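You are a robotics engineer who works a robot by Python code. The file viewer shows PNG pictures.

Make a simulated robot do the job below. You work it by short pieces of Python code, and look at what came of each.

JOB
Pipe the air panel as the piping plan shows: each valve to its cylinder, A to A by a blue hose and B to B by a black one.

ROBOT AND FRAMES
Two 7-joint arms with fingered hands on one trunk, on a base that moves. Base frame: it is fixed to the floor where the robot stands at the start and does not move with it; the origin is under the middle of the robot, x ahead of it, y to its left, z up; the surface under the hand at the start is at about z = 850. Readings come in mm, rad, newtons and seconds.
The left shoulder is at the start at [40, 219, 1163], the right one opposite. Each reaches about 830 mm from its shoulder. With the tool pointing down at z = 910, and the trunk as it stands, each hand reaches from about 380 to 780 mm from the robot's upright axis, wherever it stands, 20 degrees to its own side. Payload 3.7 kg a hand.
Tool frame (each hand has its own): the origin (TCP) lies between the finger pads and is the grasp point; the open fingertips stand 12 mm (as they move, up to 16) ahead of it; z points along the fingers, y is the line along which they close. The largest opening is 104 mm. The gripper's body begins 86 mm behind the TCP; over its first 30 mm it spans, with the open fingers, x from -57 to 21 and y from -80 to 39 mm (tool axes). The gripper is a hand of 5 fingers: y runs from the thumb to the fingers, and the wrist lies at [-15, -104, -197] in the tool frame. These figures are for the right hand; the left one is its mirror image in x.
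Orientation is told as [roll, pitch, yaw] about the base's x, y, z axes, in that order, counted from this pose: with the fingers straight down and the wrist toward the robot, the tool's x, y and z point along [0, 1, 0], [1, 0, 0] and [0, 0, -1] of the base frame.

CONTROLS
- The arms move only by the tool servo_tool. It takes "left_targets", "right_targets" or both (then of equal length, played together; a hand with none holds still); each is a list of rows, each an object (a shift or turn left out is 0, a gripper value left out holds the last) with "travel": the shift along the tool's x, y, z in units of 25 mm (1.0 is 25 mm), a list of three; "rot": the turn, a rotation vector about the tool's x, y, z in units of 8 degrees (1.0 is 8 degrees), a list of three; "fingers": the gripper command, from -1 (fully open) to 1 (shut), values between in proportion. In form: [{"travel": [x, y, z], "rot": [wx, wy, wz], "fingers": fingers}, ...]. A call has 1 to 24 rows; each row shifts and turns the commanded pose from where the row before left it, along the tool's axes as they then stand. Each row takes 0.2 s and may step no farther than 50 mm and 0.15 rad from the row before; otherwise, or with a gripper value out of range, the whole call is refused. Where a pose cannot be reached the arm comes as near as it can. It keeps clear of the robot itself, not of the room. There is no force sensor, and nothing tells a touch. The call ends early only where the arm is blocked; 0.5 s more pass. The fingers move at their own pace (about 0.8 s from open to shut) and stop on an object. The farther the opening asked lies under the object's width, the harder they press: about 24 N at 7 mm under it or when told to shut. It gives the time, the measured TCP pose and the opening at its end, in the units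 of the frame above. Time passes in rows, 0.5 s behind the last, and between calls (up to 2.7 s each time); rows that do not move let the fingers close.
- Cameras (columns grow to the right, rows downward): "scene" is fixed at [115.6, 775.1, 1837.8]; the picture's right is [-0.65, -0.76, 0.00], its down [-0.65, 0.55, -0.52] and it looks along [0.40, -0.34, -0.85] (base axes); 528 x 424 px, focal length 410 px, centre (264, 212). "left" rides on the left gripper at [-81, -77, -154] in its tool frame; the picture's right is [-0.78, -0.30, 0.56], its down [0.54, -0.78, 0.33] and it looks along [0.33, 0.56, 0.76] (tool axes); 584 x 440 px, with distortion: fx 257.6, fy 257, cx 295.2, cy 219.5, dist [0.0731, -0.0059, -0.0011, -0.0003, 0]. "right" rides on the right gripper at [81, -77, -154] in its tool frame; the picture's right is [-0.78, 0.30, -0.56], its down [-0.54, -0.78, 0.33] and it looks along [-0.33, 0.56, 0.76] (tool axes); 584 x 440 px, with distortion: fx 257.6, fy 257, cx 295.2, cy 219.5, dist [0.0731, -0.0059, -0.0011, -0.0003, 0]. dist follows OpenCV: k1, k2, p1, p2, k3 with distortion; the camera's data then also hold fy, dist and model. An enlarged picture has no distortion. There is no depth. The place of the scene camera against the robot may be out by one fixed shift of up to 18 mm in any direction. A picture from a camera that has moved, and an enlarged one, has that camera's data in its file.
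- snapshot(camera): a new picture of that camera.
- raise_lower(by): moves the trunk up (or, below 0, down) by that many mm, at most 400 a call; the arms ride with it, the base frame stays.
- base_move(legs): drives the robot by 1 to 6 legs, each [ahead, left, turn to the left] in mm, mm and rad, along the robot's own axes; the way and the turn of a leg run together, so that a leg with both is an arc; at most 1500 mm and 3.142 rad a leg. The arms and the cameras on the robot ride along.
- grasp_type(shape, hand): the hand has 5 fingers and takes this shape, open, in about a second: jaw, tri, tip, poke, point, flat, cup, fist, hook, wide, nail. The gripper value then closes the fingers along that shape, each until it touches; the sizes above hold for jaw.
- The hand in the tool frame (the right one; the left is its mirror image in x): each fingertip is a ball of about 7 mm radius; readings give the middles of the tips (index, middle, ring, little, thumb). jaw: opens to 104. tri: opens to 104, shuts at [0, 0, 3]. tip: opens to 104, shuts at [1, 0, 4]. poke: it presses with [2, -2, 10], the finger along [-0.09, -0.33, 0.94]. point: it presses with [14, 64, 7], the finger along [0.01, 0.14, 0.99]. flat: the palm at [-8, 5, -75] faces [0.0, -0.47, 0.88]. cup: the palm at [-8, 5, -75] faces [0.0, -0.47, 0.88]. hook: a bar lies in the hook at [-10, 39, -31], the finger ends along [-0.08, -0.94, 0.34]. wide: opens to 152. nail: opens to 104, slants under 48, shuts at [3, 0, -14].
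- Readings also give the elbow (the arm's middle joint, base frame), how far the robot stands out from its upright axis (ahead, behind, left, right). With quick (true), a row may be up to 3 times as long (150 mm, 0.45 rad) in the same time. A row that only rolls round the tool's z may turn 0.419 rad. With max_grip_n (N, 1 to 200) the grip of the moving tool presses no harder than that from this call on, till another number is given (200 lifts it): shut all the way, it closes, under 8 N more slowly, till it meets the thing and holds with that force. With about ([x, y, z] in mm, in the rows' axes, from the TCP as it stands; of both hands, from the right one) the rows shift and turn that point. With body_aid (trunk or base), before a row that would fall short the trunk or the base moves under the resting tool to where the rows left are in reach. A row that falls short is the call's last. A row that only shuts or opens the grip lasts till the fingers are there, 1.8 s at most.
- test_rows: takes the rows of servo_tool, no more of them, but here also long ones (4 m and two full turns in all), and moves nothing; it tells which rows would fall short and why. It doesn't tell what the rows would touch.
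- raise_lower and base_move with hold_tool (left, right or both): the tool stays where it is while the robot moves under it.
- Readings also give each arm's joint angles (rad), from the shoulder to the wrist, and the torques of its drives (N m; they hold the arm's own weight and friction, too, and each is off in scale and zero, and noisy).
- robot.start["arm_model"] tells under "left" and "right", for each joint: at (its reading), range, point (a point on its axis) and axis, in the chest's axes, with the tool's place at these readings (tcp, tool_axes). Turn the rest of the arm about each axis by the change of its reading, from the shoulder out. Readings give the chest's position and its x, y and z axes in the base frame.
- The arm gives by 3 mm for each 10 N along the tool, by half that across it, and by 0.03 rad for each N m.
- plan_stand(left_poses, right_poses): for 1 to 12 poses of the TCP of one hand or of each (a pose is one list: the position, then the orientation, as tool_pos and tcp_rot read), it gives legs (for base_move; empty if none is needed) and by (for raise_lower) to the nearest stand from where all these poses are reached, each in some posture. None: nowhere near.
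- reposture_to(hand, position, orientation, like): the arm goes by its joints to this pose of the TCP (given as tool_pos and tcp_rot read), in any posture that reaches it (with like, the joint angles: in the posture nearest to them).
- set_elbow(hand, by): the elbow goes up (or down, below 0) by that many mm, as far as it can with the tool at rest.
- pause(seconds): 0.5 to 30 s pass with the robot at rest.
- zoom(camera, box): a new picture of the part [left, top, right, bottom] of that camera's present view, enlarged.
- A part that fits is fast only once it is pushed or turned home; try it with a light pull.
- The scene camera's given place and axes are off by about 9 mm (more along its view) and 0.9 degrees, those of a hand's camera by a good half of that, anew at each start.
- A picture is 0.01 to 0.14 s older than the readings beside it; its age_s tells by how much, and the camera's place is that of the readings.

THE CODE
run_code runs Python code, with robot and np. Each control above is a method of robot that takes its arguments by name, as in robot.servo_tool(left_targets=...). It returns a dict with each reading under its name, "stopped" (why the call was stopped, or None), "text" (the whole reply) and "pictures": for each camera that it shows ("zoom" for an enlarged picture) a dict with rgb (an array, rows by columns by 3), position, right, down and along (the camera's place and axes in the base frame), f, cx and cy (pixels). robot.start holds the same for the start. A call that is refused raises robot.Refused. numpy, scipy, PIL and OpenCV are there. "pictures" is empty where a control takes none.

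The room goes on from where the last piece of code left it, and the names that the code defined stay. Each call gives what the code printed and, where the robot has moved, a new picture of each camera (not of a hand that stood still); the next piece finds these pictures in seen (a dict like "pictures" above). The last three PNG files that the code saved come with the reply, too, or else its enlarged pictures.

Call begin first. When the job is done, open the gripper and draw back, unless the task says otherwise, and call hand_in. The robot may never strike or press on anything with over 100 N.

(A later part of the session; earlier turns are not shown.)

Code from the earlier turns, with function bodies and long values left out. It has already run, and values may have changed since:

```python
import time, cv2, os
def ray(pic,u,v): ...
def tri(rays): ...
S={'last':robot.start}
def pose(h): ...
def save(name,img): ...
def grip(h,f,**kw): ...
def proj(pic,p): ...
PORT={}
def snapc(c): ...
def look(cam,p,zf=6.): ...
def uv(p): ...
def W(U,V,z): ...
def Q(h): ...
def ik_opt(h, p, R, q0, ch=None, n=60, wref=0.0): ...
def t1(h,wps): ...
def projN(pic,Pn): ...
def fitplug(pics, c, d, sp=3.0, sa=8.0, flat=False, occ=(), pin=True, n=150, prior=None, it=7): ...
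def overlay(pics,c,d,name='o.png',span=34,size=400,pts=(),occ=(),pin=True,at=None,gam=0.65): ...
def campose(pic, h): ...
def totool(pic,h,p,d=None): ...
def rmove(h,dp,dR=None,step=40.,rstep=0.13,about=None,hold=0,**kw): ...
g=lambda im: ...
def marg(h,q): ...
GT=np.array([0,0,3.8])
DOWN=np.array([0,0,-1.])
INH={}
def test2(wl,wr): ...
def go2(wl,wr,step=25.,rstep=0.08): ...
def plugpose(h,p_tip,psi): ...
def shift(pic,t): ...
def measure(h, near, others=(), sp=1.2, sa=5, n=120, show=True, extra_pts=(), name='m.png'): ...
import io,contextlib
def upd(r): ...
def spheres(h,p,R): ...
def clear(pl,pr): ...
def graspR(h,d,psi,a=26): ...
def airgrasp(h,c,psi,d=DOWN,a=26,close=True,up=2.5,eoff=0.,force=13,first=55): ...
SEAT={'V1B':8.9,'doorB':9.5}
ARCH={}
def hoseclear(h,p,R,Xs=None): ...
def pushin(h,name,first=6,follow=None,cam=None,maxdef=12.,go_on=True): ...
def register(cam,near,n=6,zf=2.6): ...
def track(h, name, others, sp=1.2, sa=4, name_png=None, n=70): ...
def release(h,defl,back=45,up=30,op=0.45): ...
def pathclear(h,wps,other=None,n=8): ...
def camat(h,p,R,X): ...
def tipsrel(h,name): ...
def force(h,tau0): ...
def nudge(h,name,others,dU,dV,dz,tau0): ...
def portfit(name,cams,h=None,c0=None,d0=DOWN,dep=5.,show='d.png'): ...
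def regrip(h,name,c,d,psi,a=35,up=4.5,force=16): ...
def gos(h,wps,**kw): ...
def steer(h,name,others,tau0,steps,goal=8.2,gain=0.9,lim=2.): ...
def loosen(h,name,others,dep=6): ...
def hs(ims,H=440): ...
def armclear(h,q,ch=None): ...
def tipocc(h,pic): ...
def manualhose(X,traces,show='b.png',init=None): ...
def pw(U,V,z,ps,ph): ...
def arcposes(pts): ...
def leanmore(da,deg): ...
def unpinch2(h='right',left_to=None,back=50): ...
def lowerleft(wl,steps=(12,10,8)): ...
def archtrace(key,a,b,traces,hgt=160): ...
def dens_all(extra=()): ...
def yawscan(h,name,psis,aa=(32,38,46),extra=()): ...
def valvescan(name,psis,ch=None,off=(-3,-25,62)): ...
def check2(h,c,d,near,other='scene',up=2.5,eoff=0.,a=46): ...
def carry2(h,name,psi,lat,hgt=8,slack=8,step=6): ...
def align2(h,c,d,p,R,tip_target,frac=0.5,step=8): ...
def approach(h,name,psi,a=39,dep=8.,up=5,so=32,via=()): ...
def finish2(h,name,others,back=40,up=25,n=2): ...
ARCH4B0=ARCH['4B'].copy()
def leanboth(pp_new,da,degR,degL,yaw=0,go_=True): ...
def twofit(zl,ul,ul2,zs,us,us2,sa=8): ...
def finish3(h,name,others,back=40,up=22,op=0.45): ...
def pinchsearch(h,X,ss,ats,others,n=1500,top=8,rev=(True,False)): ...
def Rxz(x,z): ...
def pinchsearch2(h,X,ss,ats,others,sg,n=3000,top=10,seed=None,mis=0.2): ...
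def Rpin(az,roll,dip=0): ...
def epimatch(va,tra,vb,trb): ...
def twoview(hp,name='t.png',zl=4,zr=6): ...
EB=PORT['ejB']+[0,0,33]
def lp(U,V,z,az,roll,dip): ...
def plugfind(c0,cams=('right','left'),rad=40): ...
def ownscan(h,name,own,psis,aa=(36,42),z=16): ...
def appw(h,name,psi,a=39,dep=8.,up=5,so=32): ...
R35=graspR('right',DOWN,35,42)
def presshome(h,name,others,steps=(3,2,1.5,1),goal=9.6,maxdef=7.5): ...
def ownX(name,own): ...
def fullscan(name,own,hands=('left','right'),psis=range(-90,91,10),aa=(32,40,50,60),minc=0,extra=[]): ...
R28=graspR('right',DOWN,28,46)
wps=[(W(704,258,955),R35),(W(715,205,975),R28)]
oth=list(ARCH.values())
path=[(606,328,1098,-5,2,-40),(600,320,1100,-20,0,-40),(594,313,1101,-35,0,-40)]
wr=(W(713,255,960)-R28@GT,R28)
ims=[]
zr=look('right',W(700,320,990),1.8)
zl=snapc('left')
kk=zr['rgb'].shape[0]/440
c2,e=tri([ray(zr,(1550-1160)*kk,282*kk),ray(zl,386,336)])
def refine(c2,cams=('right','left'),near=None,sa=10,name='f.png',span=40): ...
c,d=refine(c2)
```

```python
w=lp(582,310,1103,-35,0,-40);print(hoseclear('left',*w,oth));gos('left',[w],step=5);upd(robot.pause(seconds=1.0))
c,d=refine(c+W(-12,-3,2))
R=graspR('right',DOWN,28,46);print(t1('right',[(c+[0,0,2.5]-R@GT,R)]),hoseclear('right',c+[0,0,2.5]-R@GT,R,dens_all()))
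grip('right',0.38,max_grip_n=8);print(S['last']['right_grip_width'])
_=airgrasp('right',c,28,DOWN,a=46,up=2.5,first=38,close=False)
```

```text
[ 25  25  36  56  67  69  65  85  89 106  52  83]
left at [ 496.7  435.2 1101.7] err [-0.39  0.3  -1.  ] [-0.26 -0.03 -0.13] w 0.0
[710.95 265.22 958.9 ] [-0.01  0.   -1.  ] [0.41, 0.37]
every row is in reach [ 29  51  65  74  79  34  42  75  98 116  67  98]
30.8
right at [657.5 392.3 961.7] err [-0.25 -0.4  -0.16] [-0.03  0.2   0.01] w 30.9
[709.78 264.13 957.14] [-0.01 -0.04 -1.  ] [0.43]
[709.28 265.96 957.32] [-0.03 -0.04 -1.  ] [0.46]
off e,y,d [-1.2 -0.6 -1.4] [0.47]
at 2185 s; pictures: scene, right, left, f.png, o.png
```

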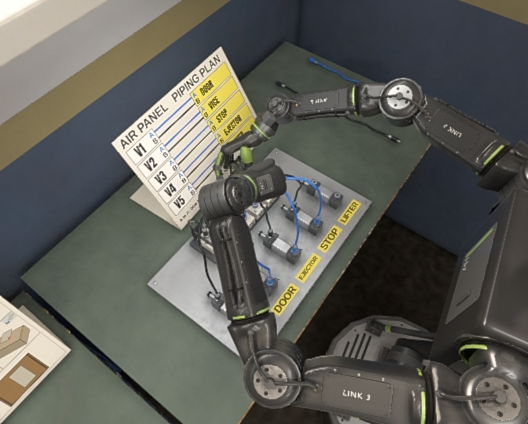

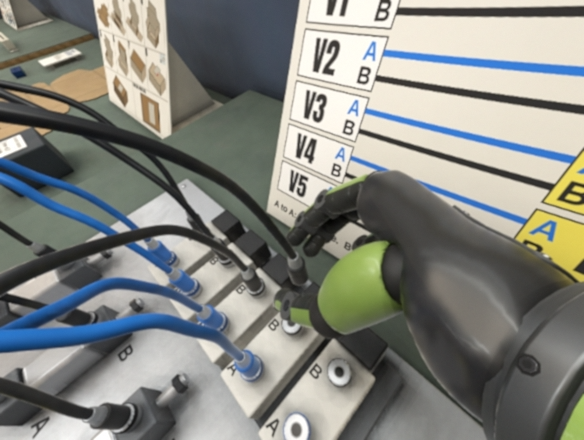

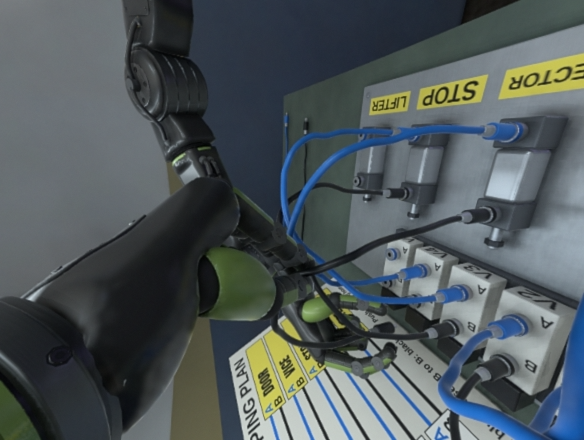

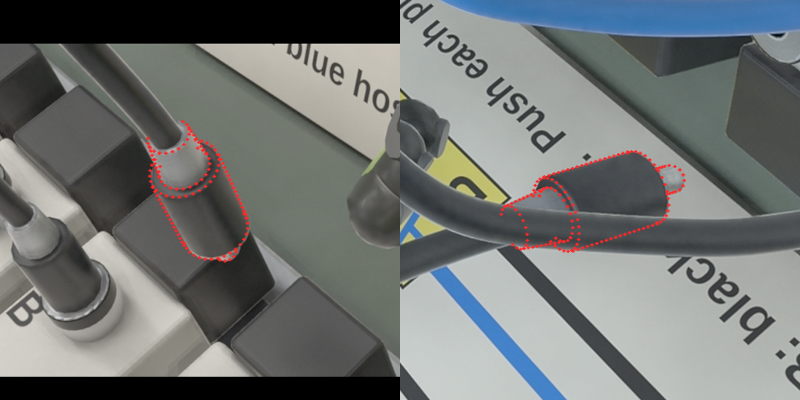

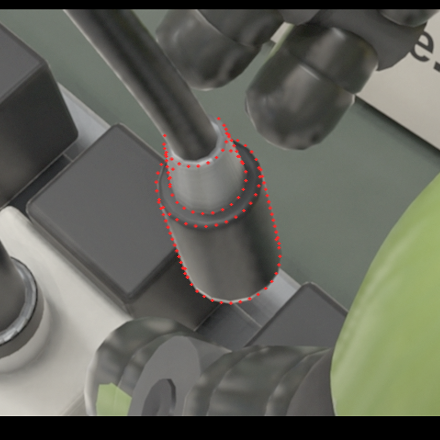

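```python
def check3(h,c,d,near,other,up=2.5,eoff=0.,a=46):
    sg=1 if h=='right' else -1
    with contextlib.redirect_stdout(io.StringIO()):t=register(h,near);t2=register(other,near)
    z=shift(look(h,c,6),t);zs=shift(look(other,c,6),t2);oc=tipocc(h,z)
    c,d,s=fitplug([z,zs],c,d,sp=1.5,sa=3,occ=oc,n=120,it=6);p,R=campose(z,h);e=R@np.array([sg*np.cos(np.radians(a)),0,np.sin(np.radians(a))])
    off=c-d*up+e*eoff-(p+R@GT);print('off e,y,d',np.round([off@e,off@R[:,1],off@d],1),s,'reg',t.round(1),t2.round(1),uv(c).round(1));overlay([z,zs],c,d,size=420,span=30,occ=oc,name='c.png');INH[h]=totool(z,h,c,d);return c,d,off
c,d,off=check3('right',c,d,PORT['V4B'],'left')
if np.linalg.norm(off)>1.2:
    rmove('right',off,step=4);c,d,off=check3('right',c,d,PORT['V4B'],'left')
```

```text
off e,y,d [-1.4 -0.9 -2.2] [0.45, 0.34] reg [ 0.3  0.7 -1. ] [-2.9  1.1 -0.6] [709.9 264.  958.6]
off e,y,d [ 0.2  0.6 -0.8] [0.45, 0.34] reg [-0.2 -0.8 -1.1] [-3.   1.  -0.5] [709.9 264.2 958.8]
at 2186 s; pictures: scene, c.png
```

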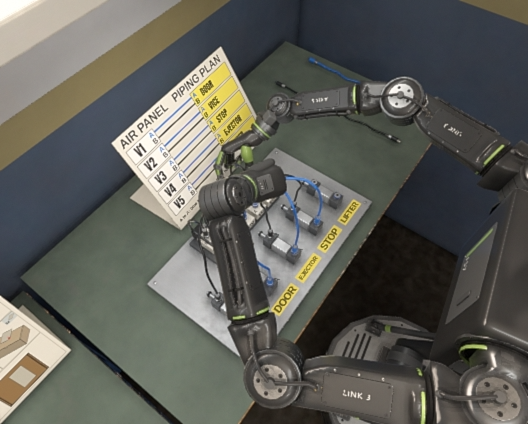

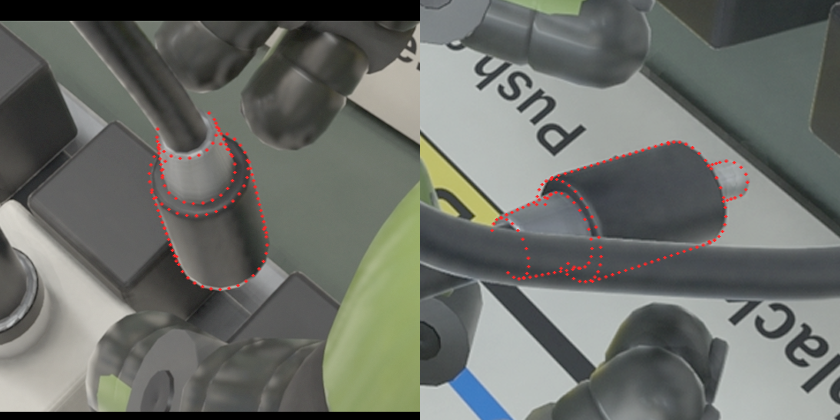

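```python
grip('right',1.0,max_grip_n=7.5);upd(robot.pause(seconds=1.5));grip('right',1.0,max_grip_n=10);print(S['last']['right_fingertips'])
c,d,p,R=measure('right',PORT['V4B'],['left'],sp=2,sa=7)
print('a',np.degrees(np.arcsin(abs(INH['right'][1][0]))))
```

```text
[[7.6, 10.4, 3.7], [-8.7, 10.3, 4.0], [-24.9, -3.6, -65.4], [-37.2, -5.4, -69.6], [-0.4, -11.3, 3.4]]
 reg right [-0.15 -0.7  -1.14] ['V4B', 'v4B', 'v5B', 'v3B', 'v2B', 'pdoorB'] res 1.1
 reg left [-3.01  1.06 -0.53] ['v4A', 'v3B', 'V5A', 'v5A', 'v3A', 'v2B'] res 0.9
right in hand [-0.69  0.89  5.71] [-0.76 -0.02  0.65] [0.39, 0.32] w 7.3 | tip-port [25.13  6.78 27.59] tilt [ 1.  -3.2]
a 49.082972932012005
at 2189 s; pictures: scene, right, m.png
```

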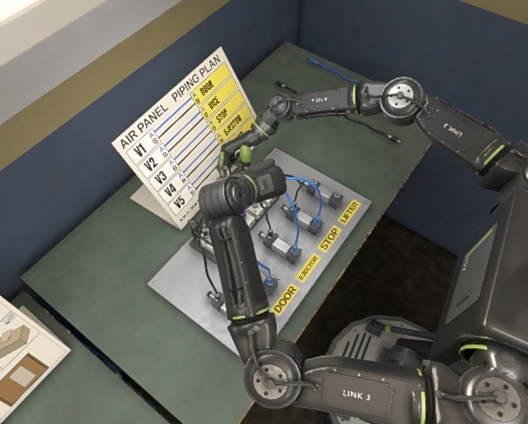

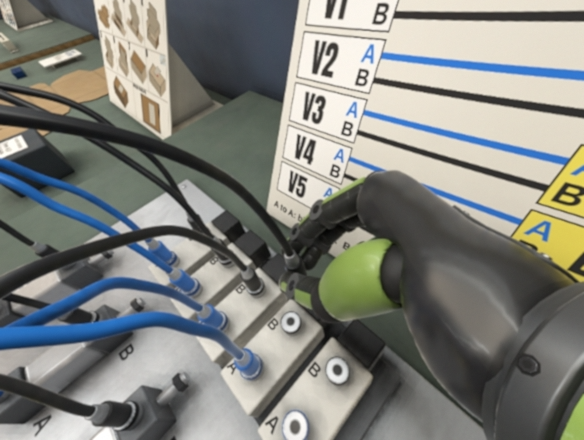

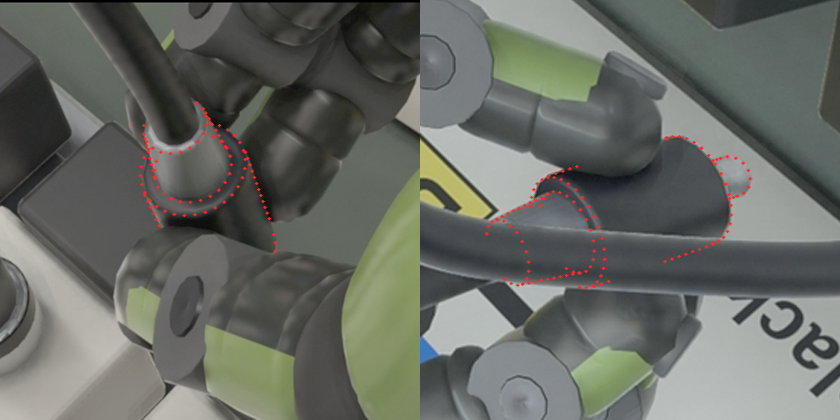

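```python
pg,Rg=plugpose('right',PORT['V4B']+[0,0,9],28);wl=[lp(586,308,1098,-35,0,-28)];wr=[(pg,Rg)]
print(hoseclear('right',pg,Rg,dens_all()),hoseclear('left',*wl[0]),test2(wl,wr)[:60])
go2(wl,wr,step=6,rstep=0.04)
c,d,p,R=measure('right',PORT['V4B'],['left'])
```

```text
[ 26  44  59  65  69  24  40  67  97 117  57  96] [ 23  20  29  52  61  66  69  95 104 120  74 105] every row is in reach
left [ 587.  307. 1094.] err [-0.3  0.1  1.3] [0.4 0.1 0.2] w 0.0 [ 1.5   0.23 -1.02  1.07  1.89 -1.53 -1.63]
right [685. 252. 945.] err [1.5 1.6 0.2] [ 0.3 -0.3  0.3] w 7.5 [ 1.62  0.49 -2.18  0.94  0.06  0.68  2.63]
 reg right [ 1.05 -0.73 -0.52] ['v4A', 'v3B', 'v5A', 'pejB', 'pdoorB'] res 0.8
 reg left [-1.65  0.48  0.45] ['V5B', 'v4A', 'v3B', 'V5A', 'v5A', 'v3A'] res 1.2
right in hand [-0.63  0.83  5.59] [-0.74 -0.01  0.67] [0.39, 0.31] w 7.5 | tip-port [ 0.18 -0.95  8.4 ] tilt [-0.9  1.1]
at 2191 s; pictures: scene, right, left, m.png
```

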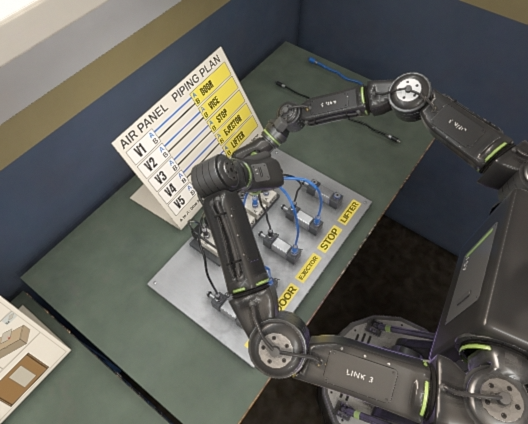

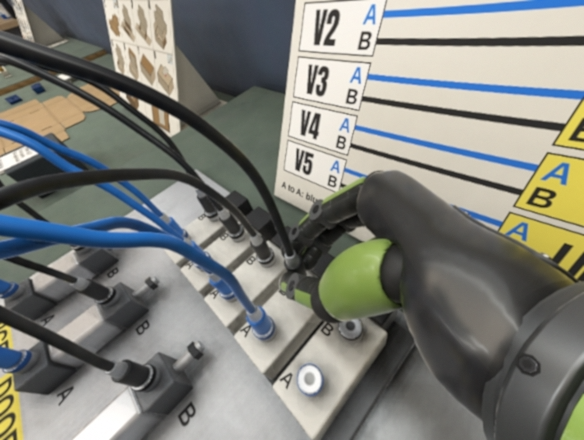

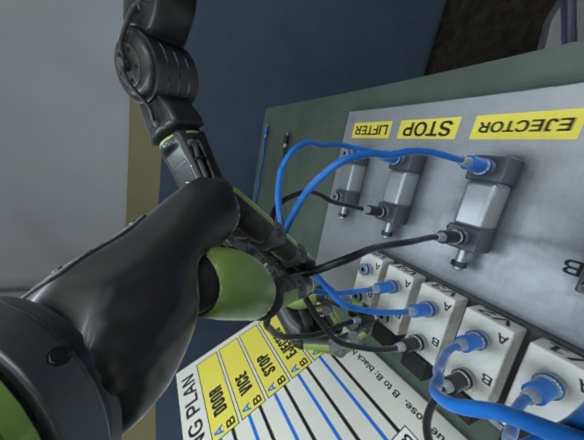

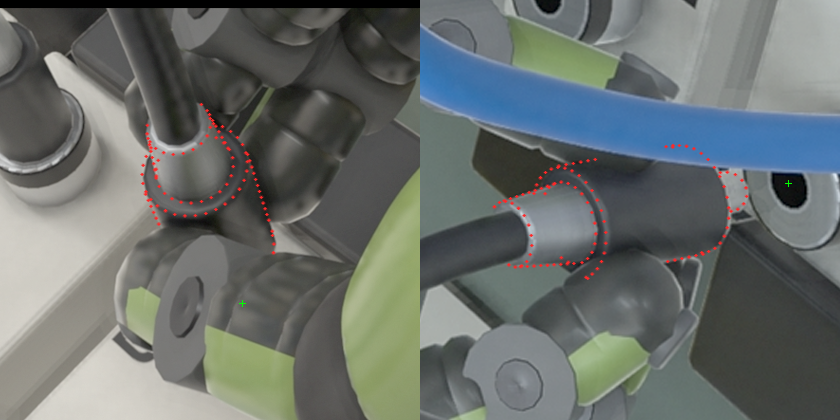

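```python
h='right';name='V4B'
align2(h,c,d,p,R,PORT[name]+[0,0,3],frac=0.5)
c,d,p,R=measure(h,PORT[name],['left'])
S['tau0']=np.array(S['last'][h+'_joint torques'][:4])
t,cmd=pushin(h,name,first=5,go_on=False)
c,d,p,R,s=track(h,name,['left'],name_png='m.png');print('depth',-(c+20.5*d-PORT[name])[2],np.degrees(uv(d)[:2]),S['defl'],force(h,S['tau0']))
```

```text
reg right [ 0.49  0.73 -0.16] ['v4A', 'v3B', 'v5A', 'pejB', 'pdoorB'] res 1.4
 reg left [-1.73  0.64  0.49] ['V5B', 'v4A', 'v3B', 'V5A', 'v5A', 'v3A'] res 1.6
right in hand [-0.36  0.89  5.32] [-0.74  0.    0.67] [0.37, 0.32] w 7.5 | tip-port [0.44 1.6  2.65] tilt [0.4 1.5]
 centred [-0.2  -0.15  2.03] 1
cmd -3.0 [-0.03  0.05 -1.51] [18.39, -0.63, 3.92, -3.32] 7.5
first step: not clearly in
depth 1.55698197566835 [0.54 1.1 ] 1.4645627797123097 [ 1.  3. -4.]
at 2193 s; pictures: scene, right, m.png
```

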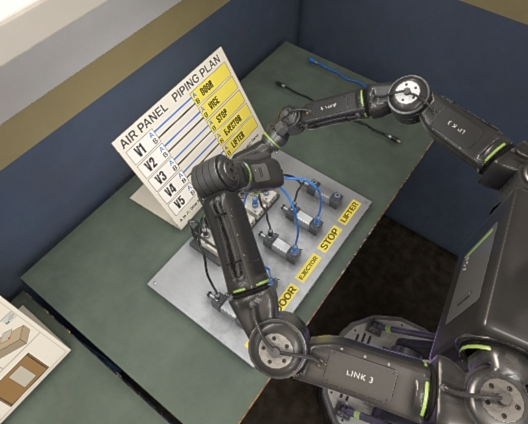

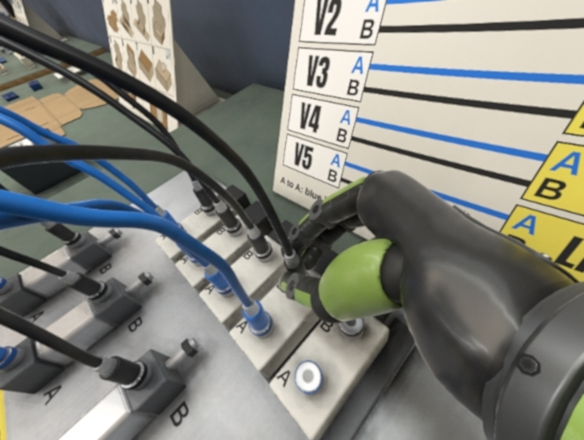

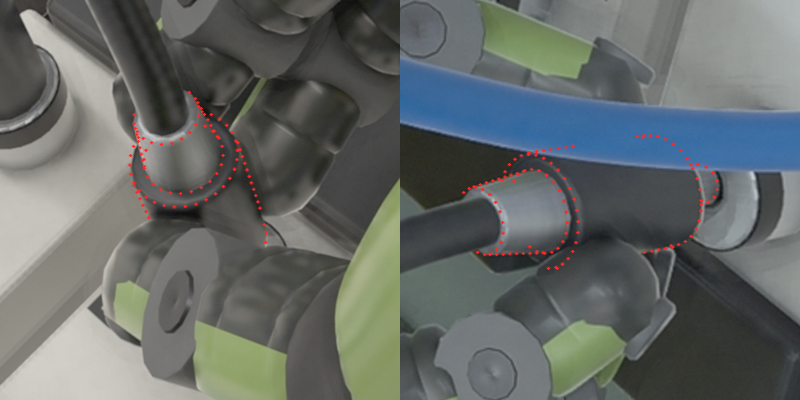

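```python
dep=steer(h,name,['left'],S['tau0'],(2.5,2.5,2),goal=4.3);tipsrel(h,name)
```

```text
[0. 0.] 2.5 defl 2.9 depth 2.7 tilt [0.3 1.1] a 48 mid 12.0 [0.37, 0.37] 7.6 F [ 1.  1. -5.]
[0. 0.] 2.5 defl 4.9 depth 3.3 tilt [-0.5  2. ] a 47 mid 11.8 [0.37, 0.35] 7.4 F [ 3.  3. -8.]
[-0.2  0.6] 2 defl 5.3 depth 4.0 tilt [-1.4  0.7] a 48 mid 10.7 [0.37, 0.36] 7.5 F [  3.   3. -10.]
index [ 6.8  8.  22.9] r 10.5
middle [12.9 -1.7 10.7] r 13.0
ring [ 28.1 -64.8  43.2] r 70.6
little [ 31.8 -75.5  36.6] r 81.9
thumb [-9.3 -6.9 17.1] r 11.6
at 2195 s; pictures: scene, right, m.png
```

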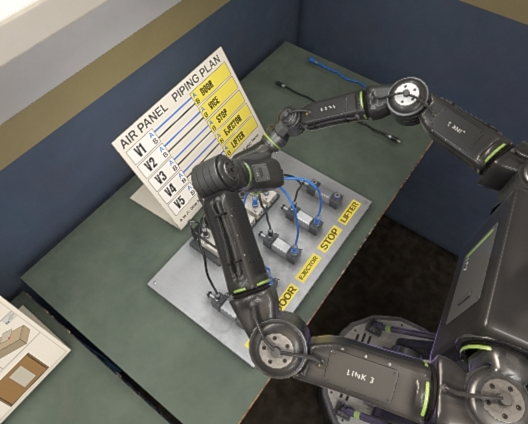

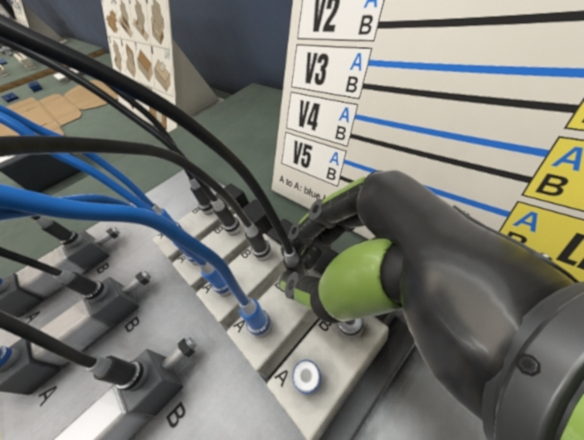

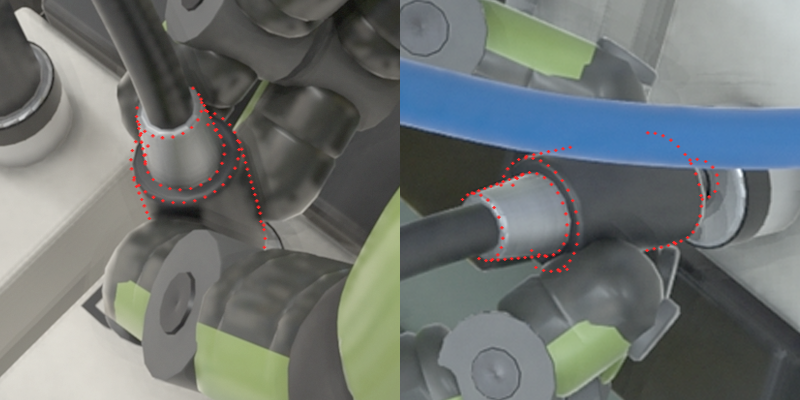

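```python
dep=steer(h,name,['left'],S['tau0'],(1.5,),goal=4.5)
c,d=loosen(h,name,['left'],dep=dep)
```

```text
[-0.  0.] 1.5 defl 4.8 depth 4.4 tilt [-0.1  1.2] a 48 mid 10.2 [0.36, 0.35] 7.0 F [  3.   3. -11.]
V4B depth 4.6 tilt [0.  0.6] [0.42, 0.35]
at 2198 s; pictures: scene, right, m.png, d.png
```

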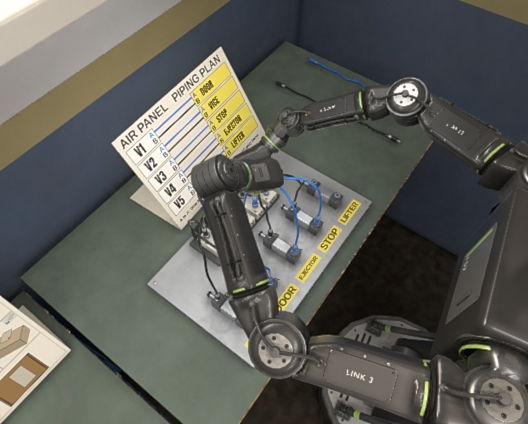

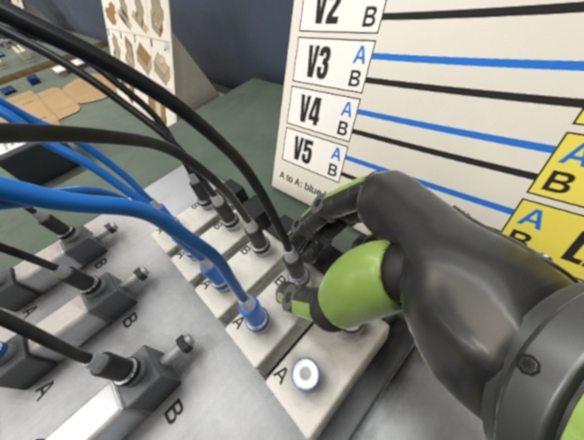

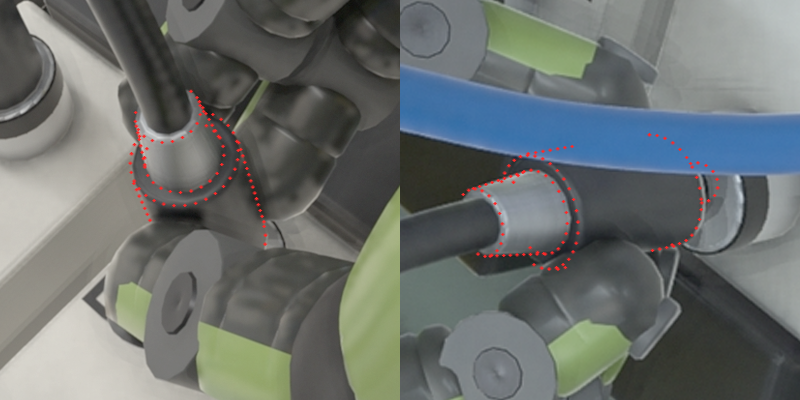

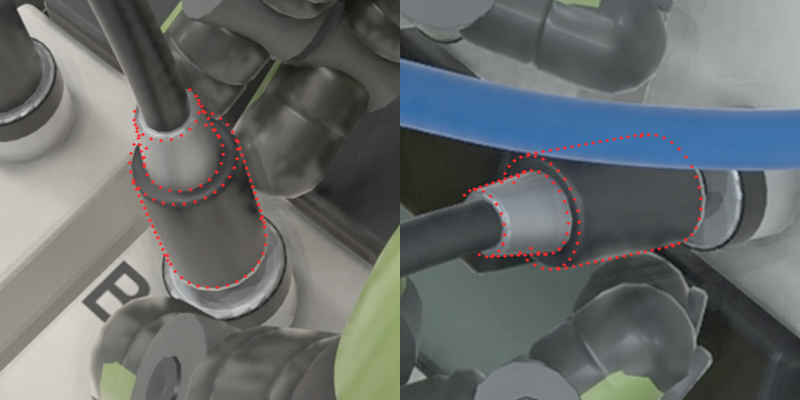

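```python
regrip(h,name,c,d,28,a=40,up=5,force=17)
dep=steer(h,name,['left'],S['tau0'],(3.5,3.5,3,2.5,2.5,2,2),gain=0.6,lim=1.3,goal=9.2)
```

```text
off [-0.1 -0.4 -0.4]
index [ 4.4  7.9 26.8] r 9.0
middle [13.5 -1.4 14.6] r 13.6
ring [ 27.1 -58.6  57.4] r 64.5
little [ 31.3 -69.6  53. ] r 76.3
thumb [-7.9 -5.3 21.5] r 9.5
[-1.1  0.4] 3.5 defl 3.3 depth 4.2 tilt [-4.6  1.6] a 37 mid 14.2 [0.41, 0.31] 5.9 F [ 4.  4. -8.]
[-1.   0.3] 3.5 defl 7.2 depth 4.4 tilt [-5.8  0.6] a 37 mid 14.3 [0.41, 0.32] 7.2 F [  5.   5. -13.]
[-1.2  0.1] 3 defl 9.7 depth 4.5 tilt [-6.4  1.8] a 35 mid 13.4 [0.4, 0.32] 7.2 F [ -4.   0. -11.]
[-1.2  0.4] 2.5 defl 10.9 depth 4.6 tilt [-6.2  2.4] a 35 mid 13.4 [0.42, 0.32] 7.3 F [  2.   5. -18.]
[-1.2  0.5] 2.5 defl 9.4 depth 8.1 tilt [-4.1  2.6] a 36 mid 8.9 [0.41, 0.36] 6.7 F [ -2.   3. -14.]
[-0.9  0.5] 2 defl 10.3 depth 9.1 tilt [-3.   2.2] a 37 mid 8.5 [0.41, 0.37] 6.8 F [ -3.   3. -14.]
[-0.6  0.5] 2 defl 12.1 depth 9.2 tilt [-3.   2.4] a 37 mid 8.1 [0.41, 0.36] 6.8 F [  1.   5. -20.]
at 2207 s; pictures: scene, right, m.png
```

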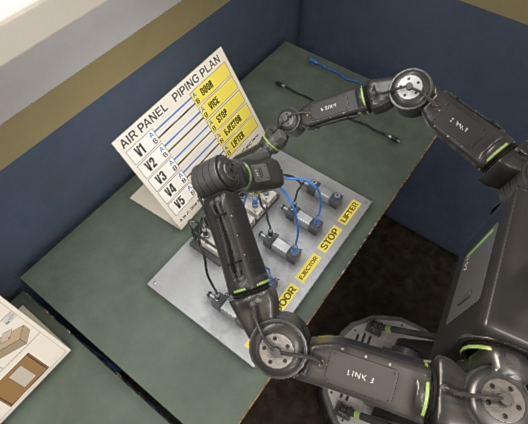

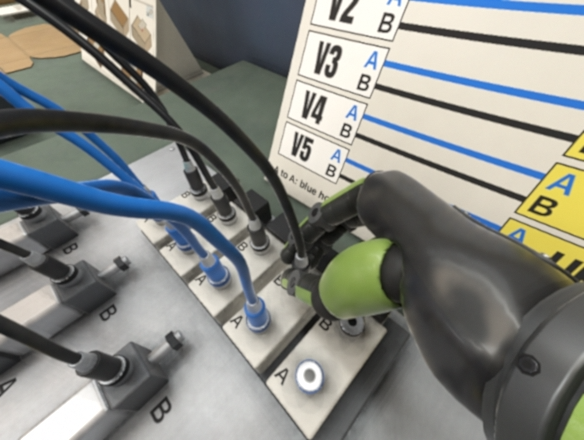

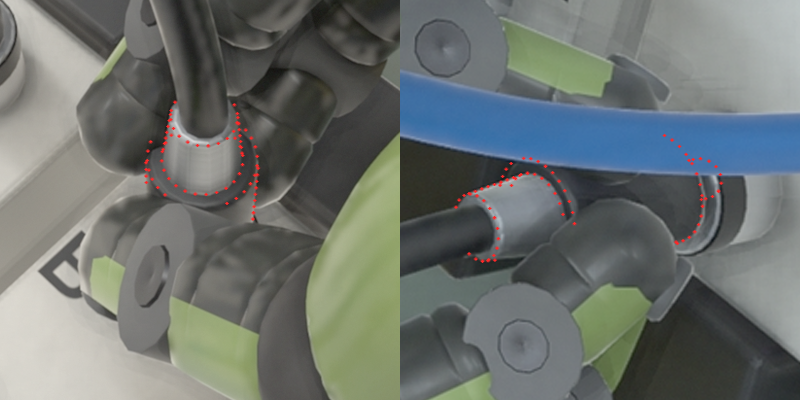

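```python
nudge(h,name,['left'],3,-1,-6,S['tau0'])
release(h,S['defl']-1,36,22,op=0.54);c,d=portfit(name,['right','left'],'right',dep=9);SEAT[name]=round(-(c+20.5*d-PORT[name])[2],1)
for nm in('V4A','V3B'):portfit(nm,['right','left'],'right',dep=9,show=None)
```

```text
(3, -1, -6) defl 6.5 depth 9.0 tilt [-3.4  2.1] a 37 c [-4.1  1.4  3.7] [0.4, 0.37] 6.1 F [  3.   4. -13.]
V4B depth 9.0 tilt [-1.3  1.6] [0.44, 0.36]
V4A depth 9.3 tilt [-2.9  1.8] [0.43, 0.41]
V3B depth 9.5 tilt [-0.   0.6] [0.4, 0.43]
at 2211 s; pictures: scene, right, m.png, d.png
```

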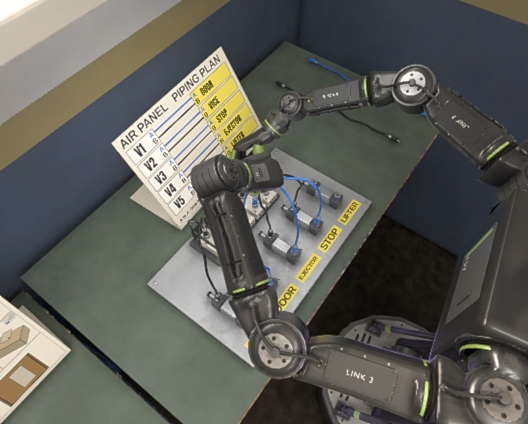

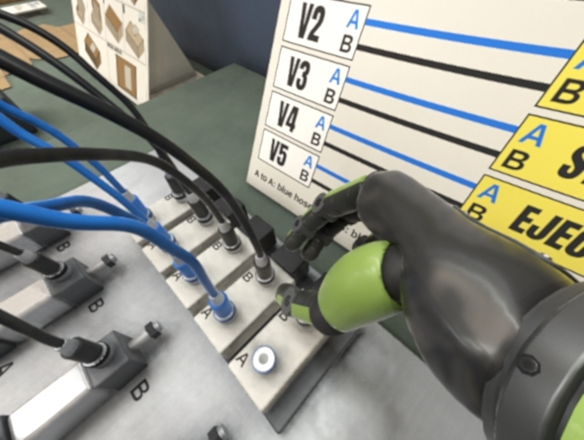

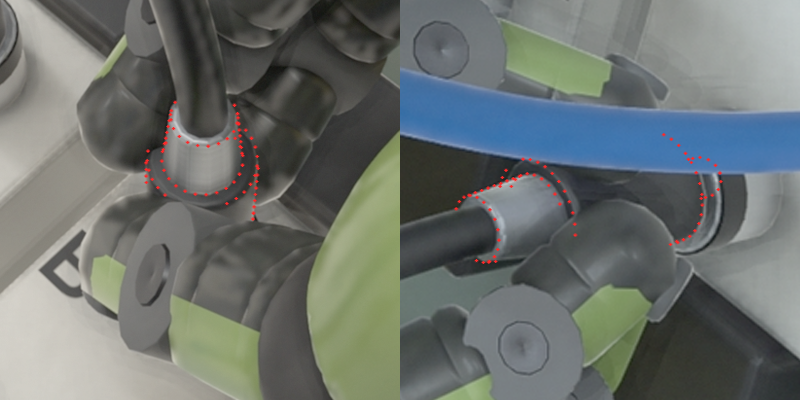

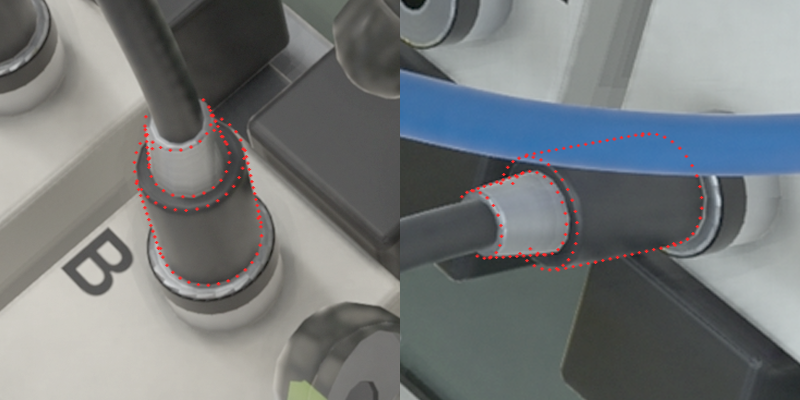

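```python
w=lp(596,294,1104,-35,0,-20);print(hoseclear('left',*w),t1('left',[w]));gos('left',[w],step=6,rstep=0.05)
ims=[g(look('left',pose('left')[0],2.5)['rgb'])]
grip('left',0.4,max_grip_n=8);ims.append(g(look('left',pose('left')[0],2.5)['rgb']))
p,R=pose('left');w=(p-R[:,2]*25,R);print(t1('left',[w]));gos('left',[w],step=6);ims.append(g(look('left',pose('left')[0],2.5)['rgb']))
save('t.png',hs(ims))
```

```text
[ 13  19  29  53  61  58  84  92 129 143  99 130] every row is in reach
left at [ 513.7  423.6 1101.4] err [-0.91 -0.1  -0.22] [-0.25  0.16 -0.13] w 0.0
every row is in reach
left at [ 503.7  427.2 1126.9] err [ 2.18 -0.27 -1.12] [-0.   -0.    0.11] w 31.7
at 2216 s; pictures: scene, left, t.png
```

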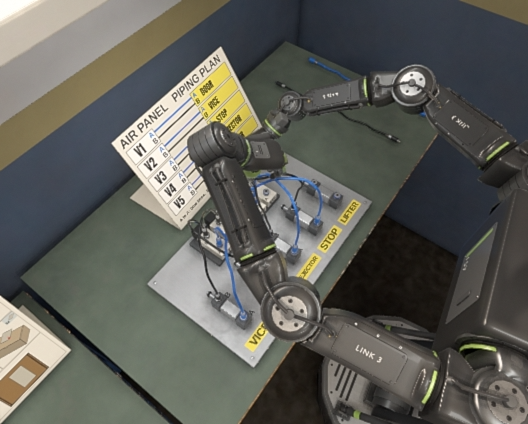

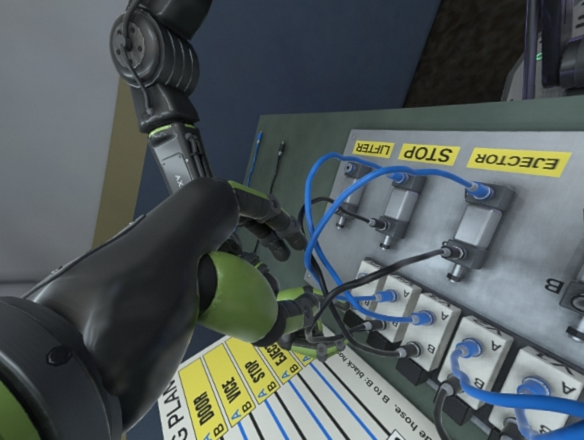

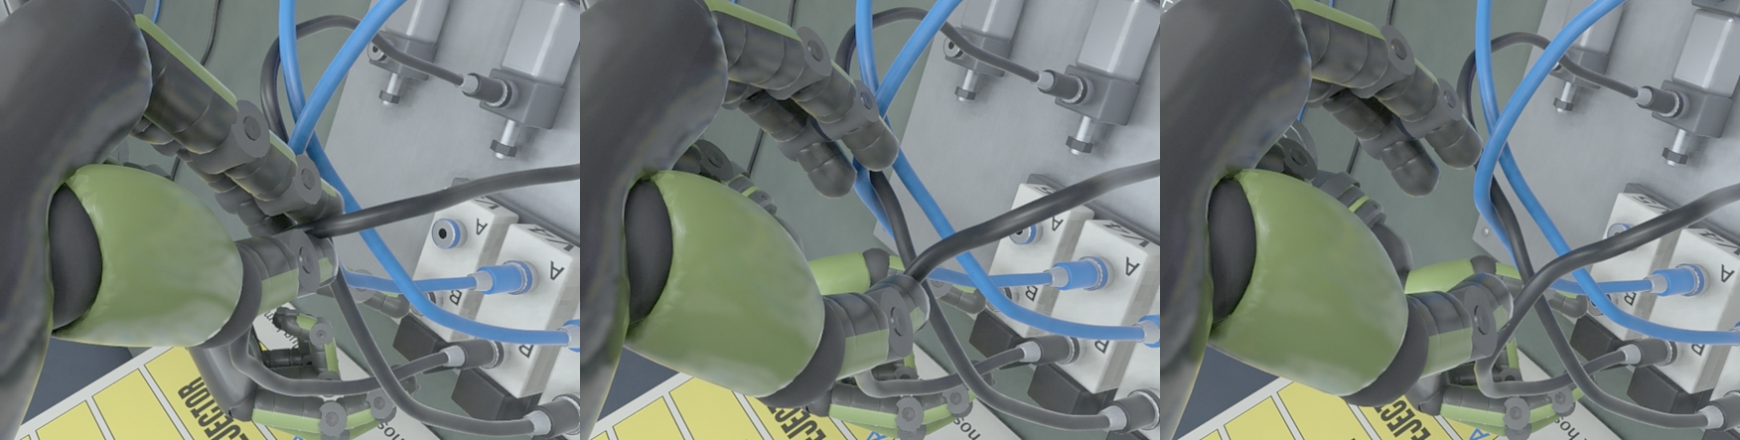

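```python
p,R=pose('left');w1=(p-R[:,2]*25+[0,0,10],R);w2=(W(500,360,1170),Rpin(0,0,-45));print(t1('left',[w1,w2]),pathclear('left',[w1,w2]))
gos('left',[w1,w2],step=15,rstep=0.08);print(Q('left').round(2),armclear('left',Q('left')))
X=ARCH4B0
with contextlib.redirect_stdout(io.StringIO()):tl=register('left',W(620,280,911));tr=register('right',W(640,260,911))
vs=[shift(look('left',W(620,290,1010),1.8),tl),shift(look('right',W(620,290,1030),1.3),tr),look('scene',W(620,290,1010),4)];S['views']=vs
ims=[]
for v in vs:
    im=g(v['rgb']).copy()
    for q in projN(v,X):cv2.circle(im,(int(q[0]),int(q[1])),2,(255,0,0),-1)
    ims.append(im)
save('t.png',hs(ims))
```

```text
every row is in reach [(88, 31), (109, 61)]
left at [ 404.   464.1 1168.8] err [-0.83  1.79  1.2 ] [ 0.39 -0.17  0.15] w 31.7
[ 1.51  0.69 -0.99  2.04  1.42 -1.17 -0.64] ([265, 205], [268, 695, 1177])
at 2219 s; pictures: scene, left, t.png
```

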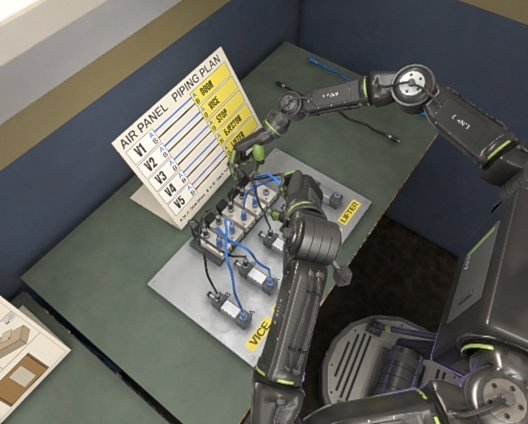

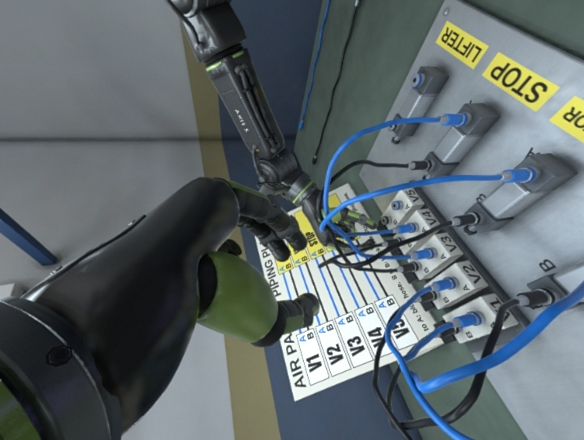

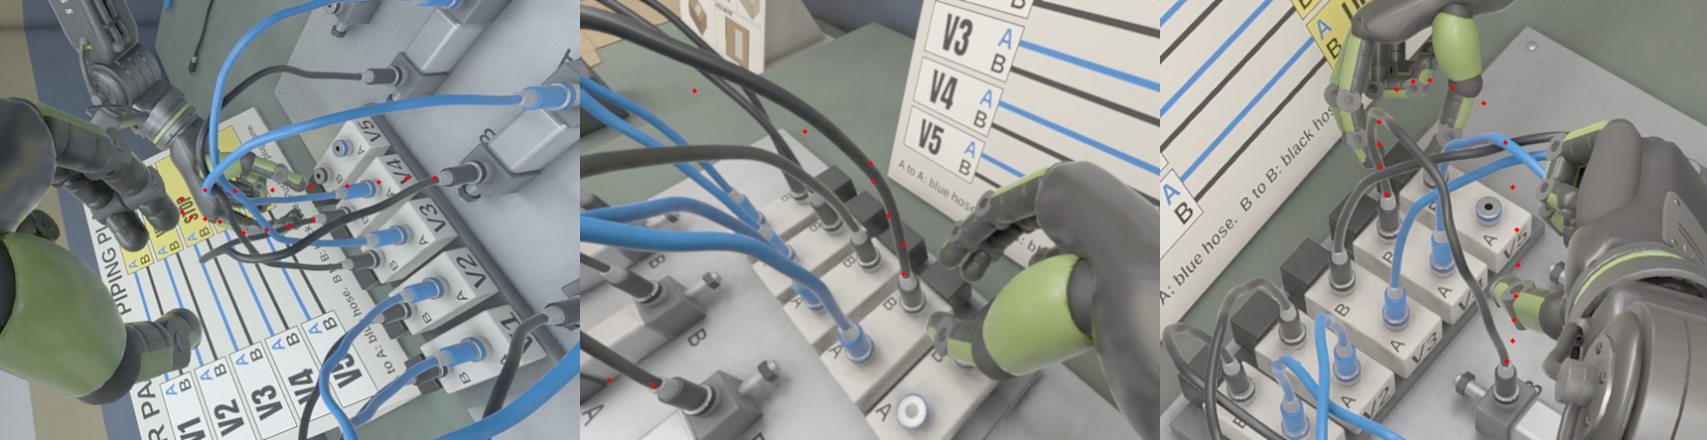

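```python
ARCH['4B']=manualhose(ARCH4B0,[[(313,219),(280,228),(250,237),(220,247),(203,258),(215,256),(250,247),(300,238),(345,222),(380,203),(410,186),(436,179)],None,[(1387,195),(1378,160),(1373,125),(1382,111),(1405,125),(1428,160),(1445,200),(1460,250),(1485,305),(1506,362)]],init=ARCH4B0)
res_=[]
for U in (690,720):
  for V in (90,130):
    for z_ in (935,950):
      for ps in (-10,5,20,35):
        for ph_ in (75,85,95):
          w=pw(U,V,z_,ps,ph_);px,o,dist=camat('right',*w,PORT['V4B'])
          if not(40<px[0]<275 and 30<px[1]<300):continue
          A,r=spheres('right',*w)
          if (A[:,2]-r).min()<878 or (A@W(1,0,0)+r).max()>790:continue
          q,ok=ik_opt('right',*w,Q('right'),n=25)
          if ok and marg('right',q)>0.25:res_.append((round(np.degrees(np.arcsin((o[2]-911)/dist))),dist,(U,V,z_,ps,ph_),px.tolist(),o.tolist(),round(float(marg('right',q)),2),armclear('right',q)))
res_.sort()
for r in res_[:15]:print(r)
```

```text
[[686, 257, 944], [689, 257, 966], [691, 258, 988], [689, 261, 1009], [684, 266, 1030], [675, 271, 1050], [666, 279, 1068], [653, 287, 1084], [637, 295, 1097], [619, 304, 1103], [602, 312, 1095], [587, 318, 1079], [576, 323, 1061], [566, 326, 1042], [560, 325, 1022], [557, 321, 1000], [557, 315, 979], [556, 310, 958], [554, 307, 936]] 392.89123913204253
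(20, 343, (690, 90, 935, 5, 85), [229.0, 289.0], [626.0, -60.0, 1029.0], 0.56, ([303, 257], [352, -151, 1085]))
(22, 349, (690, 90, 950, 5, 85), [239.0, 294.0], [626.0, -60.0, 1044.0], 0.57, ([308, 257], [352, -157, 1098]))
(23, 307, (690, 130, 935, 5, 85), [243.0, 289.0], [626.0, -20.0, 1029.0], 0.62, ([295, 219], [358, -142, 1084]))
(24, 342, (690, 90, 935, 20, 75), [228.0, 247.0], [660.0, -54.0, 1052.0], 0.38, ([243, 245], [390, -88, 1086]))
(25, 313, (690, 130, 950, 5, 85), [254.0, 295.0], [626.0, -20.0, 1044.0], 0.61, ([301, 217], [357, -148, 1094]))
(25, 318, (690, 130, 950, 20, 85), [267.0, 269.0], [667.0, -31.0, 1044.0], 0.38, ([225, 219], [394, -72, 1078]))
(25, 336, (690, 90, 935, 5, 75), [208.0, 278.0], [624.0, -41.0, 1052.0], 0.58, ([315, 252], [352, -163, 1115]))
(27, 307, (690, 130, 935, 20, 75), [241.0, 254.0], [660.0, -14.0, 1052.0], 0.43, ([247, 226], [392, -91, 1095]))
(27, 342, (690, 90, 950, 5, 75), [218.0, 284.0], [624.0, -41.0, 1067.0], 0.55, ([319, 252], [350, -168, 1125]))
(27, 349, (690, 90, 950, 20, 75), [237.0, 254.0], [660.0, -54.0, 1067.0], 0.42, ([258, 254], [390, -101, 1104]))
(28, 301, (690, 130, 935, 5, 75), [226.0, 280.0], [624.0, -1.0, 1052.0], 0.6, ([307, 213], [358, -154, 1111]))
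(30, 308, (690, 130, 950, 5, 75), [236.0, 286.0], [624.0, -1.0, 1067.0], 0.58, ([312, 212], [357, -159, 1120]))
(30, 314, (690, 130, 950, 20, 75), [251.0, 261.0], [660.0, -14.0, 1067.0], 0.43, ([258, 230], [392, -100, 1110]))
at 2219 s; pictures: b.png
```

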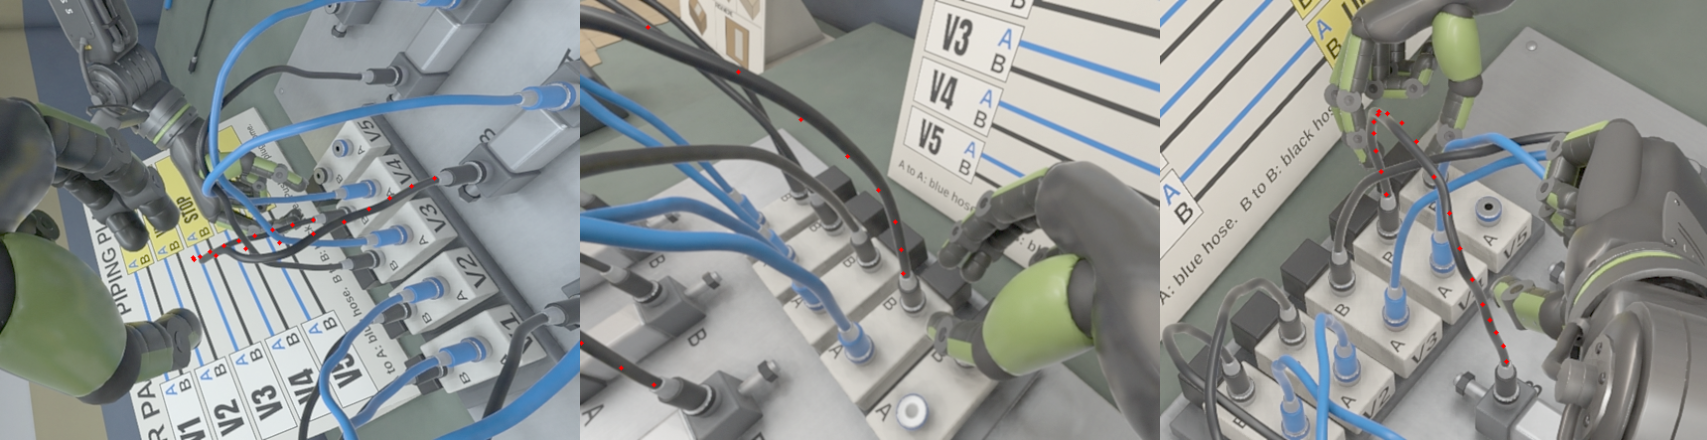

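```python
wps=[pw(705,170,965,22,55),pw(695,135,950,8,75),pw(690,130,938,5,85)];print(pathclear('right',wps),t1('right',wps))
gos('right',wps,step=15,rstep=0.08);print(armclear('right',Q('right')))
def sheet(cam,names,span=20,size=330,dz=8,ncol=4,name='t.png',near=None):
    with contextlib.redirect_stdout(io.StringIO()):t=register(cam,PORT[names[0]] if near is None else near)
    ims=[]
    for nm in names:
        P=PORT[nm]+[0,0,dz];z=shift(look(cam,P-t,6),t);s=z['f']/((P-z['position'])@z['along']);u=proj(z,P);up_=proj(z,P+[0,0,5])-u;ang=np.arctan2(up_[0],-up_[1]);k_=size/(2*span*s)
        M=np.array([[np.cos(ang),np.sin(ang)],[-np.sin(ang),np.cos(ang)]])*k_;A=np.c_[M,np.array([size/2,size/2])-M@u]
        im=cv2.warpAffine(g(z['rgb']),A,(size,size),flags=cv2.INTER_CUBIC);v=z['position']-P
        cv2.putText(im,'%s el%.0f'%(nm,np.degrees(np.arcsin(v[2]/np.linalg.norm(v)))),(4,16),0,0.55,(255,0,0),2);ims.append(im)
    while len(ims)%ncol:ims.append(np.zeros_like(ims[0]))
    save(name,np.vstack([np.hstack(ims[i:i+ncol]) for i in range(0,len(ims),ncol)]))
sheet('right',['V4B','V3B','V2B','V1B','V4A','V3A','V2A','V1A'])
```

```text
[(201, 16), (278, 67), (335, 100)] every row is in reach
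right at [638.8 288.7 937.6] err [1.48 0.21 0.14] [ 0.35 -0.06 -0.13] w 25.2
([297, 219], [359, -144, 1089])
at 2222 s; pictures: scene, right, t.png
```

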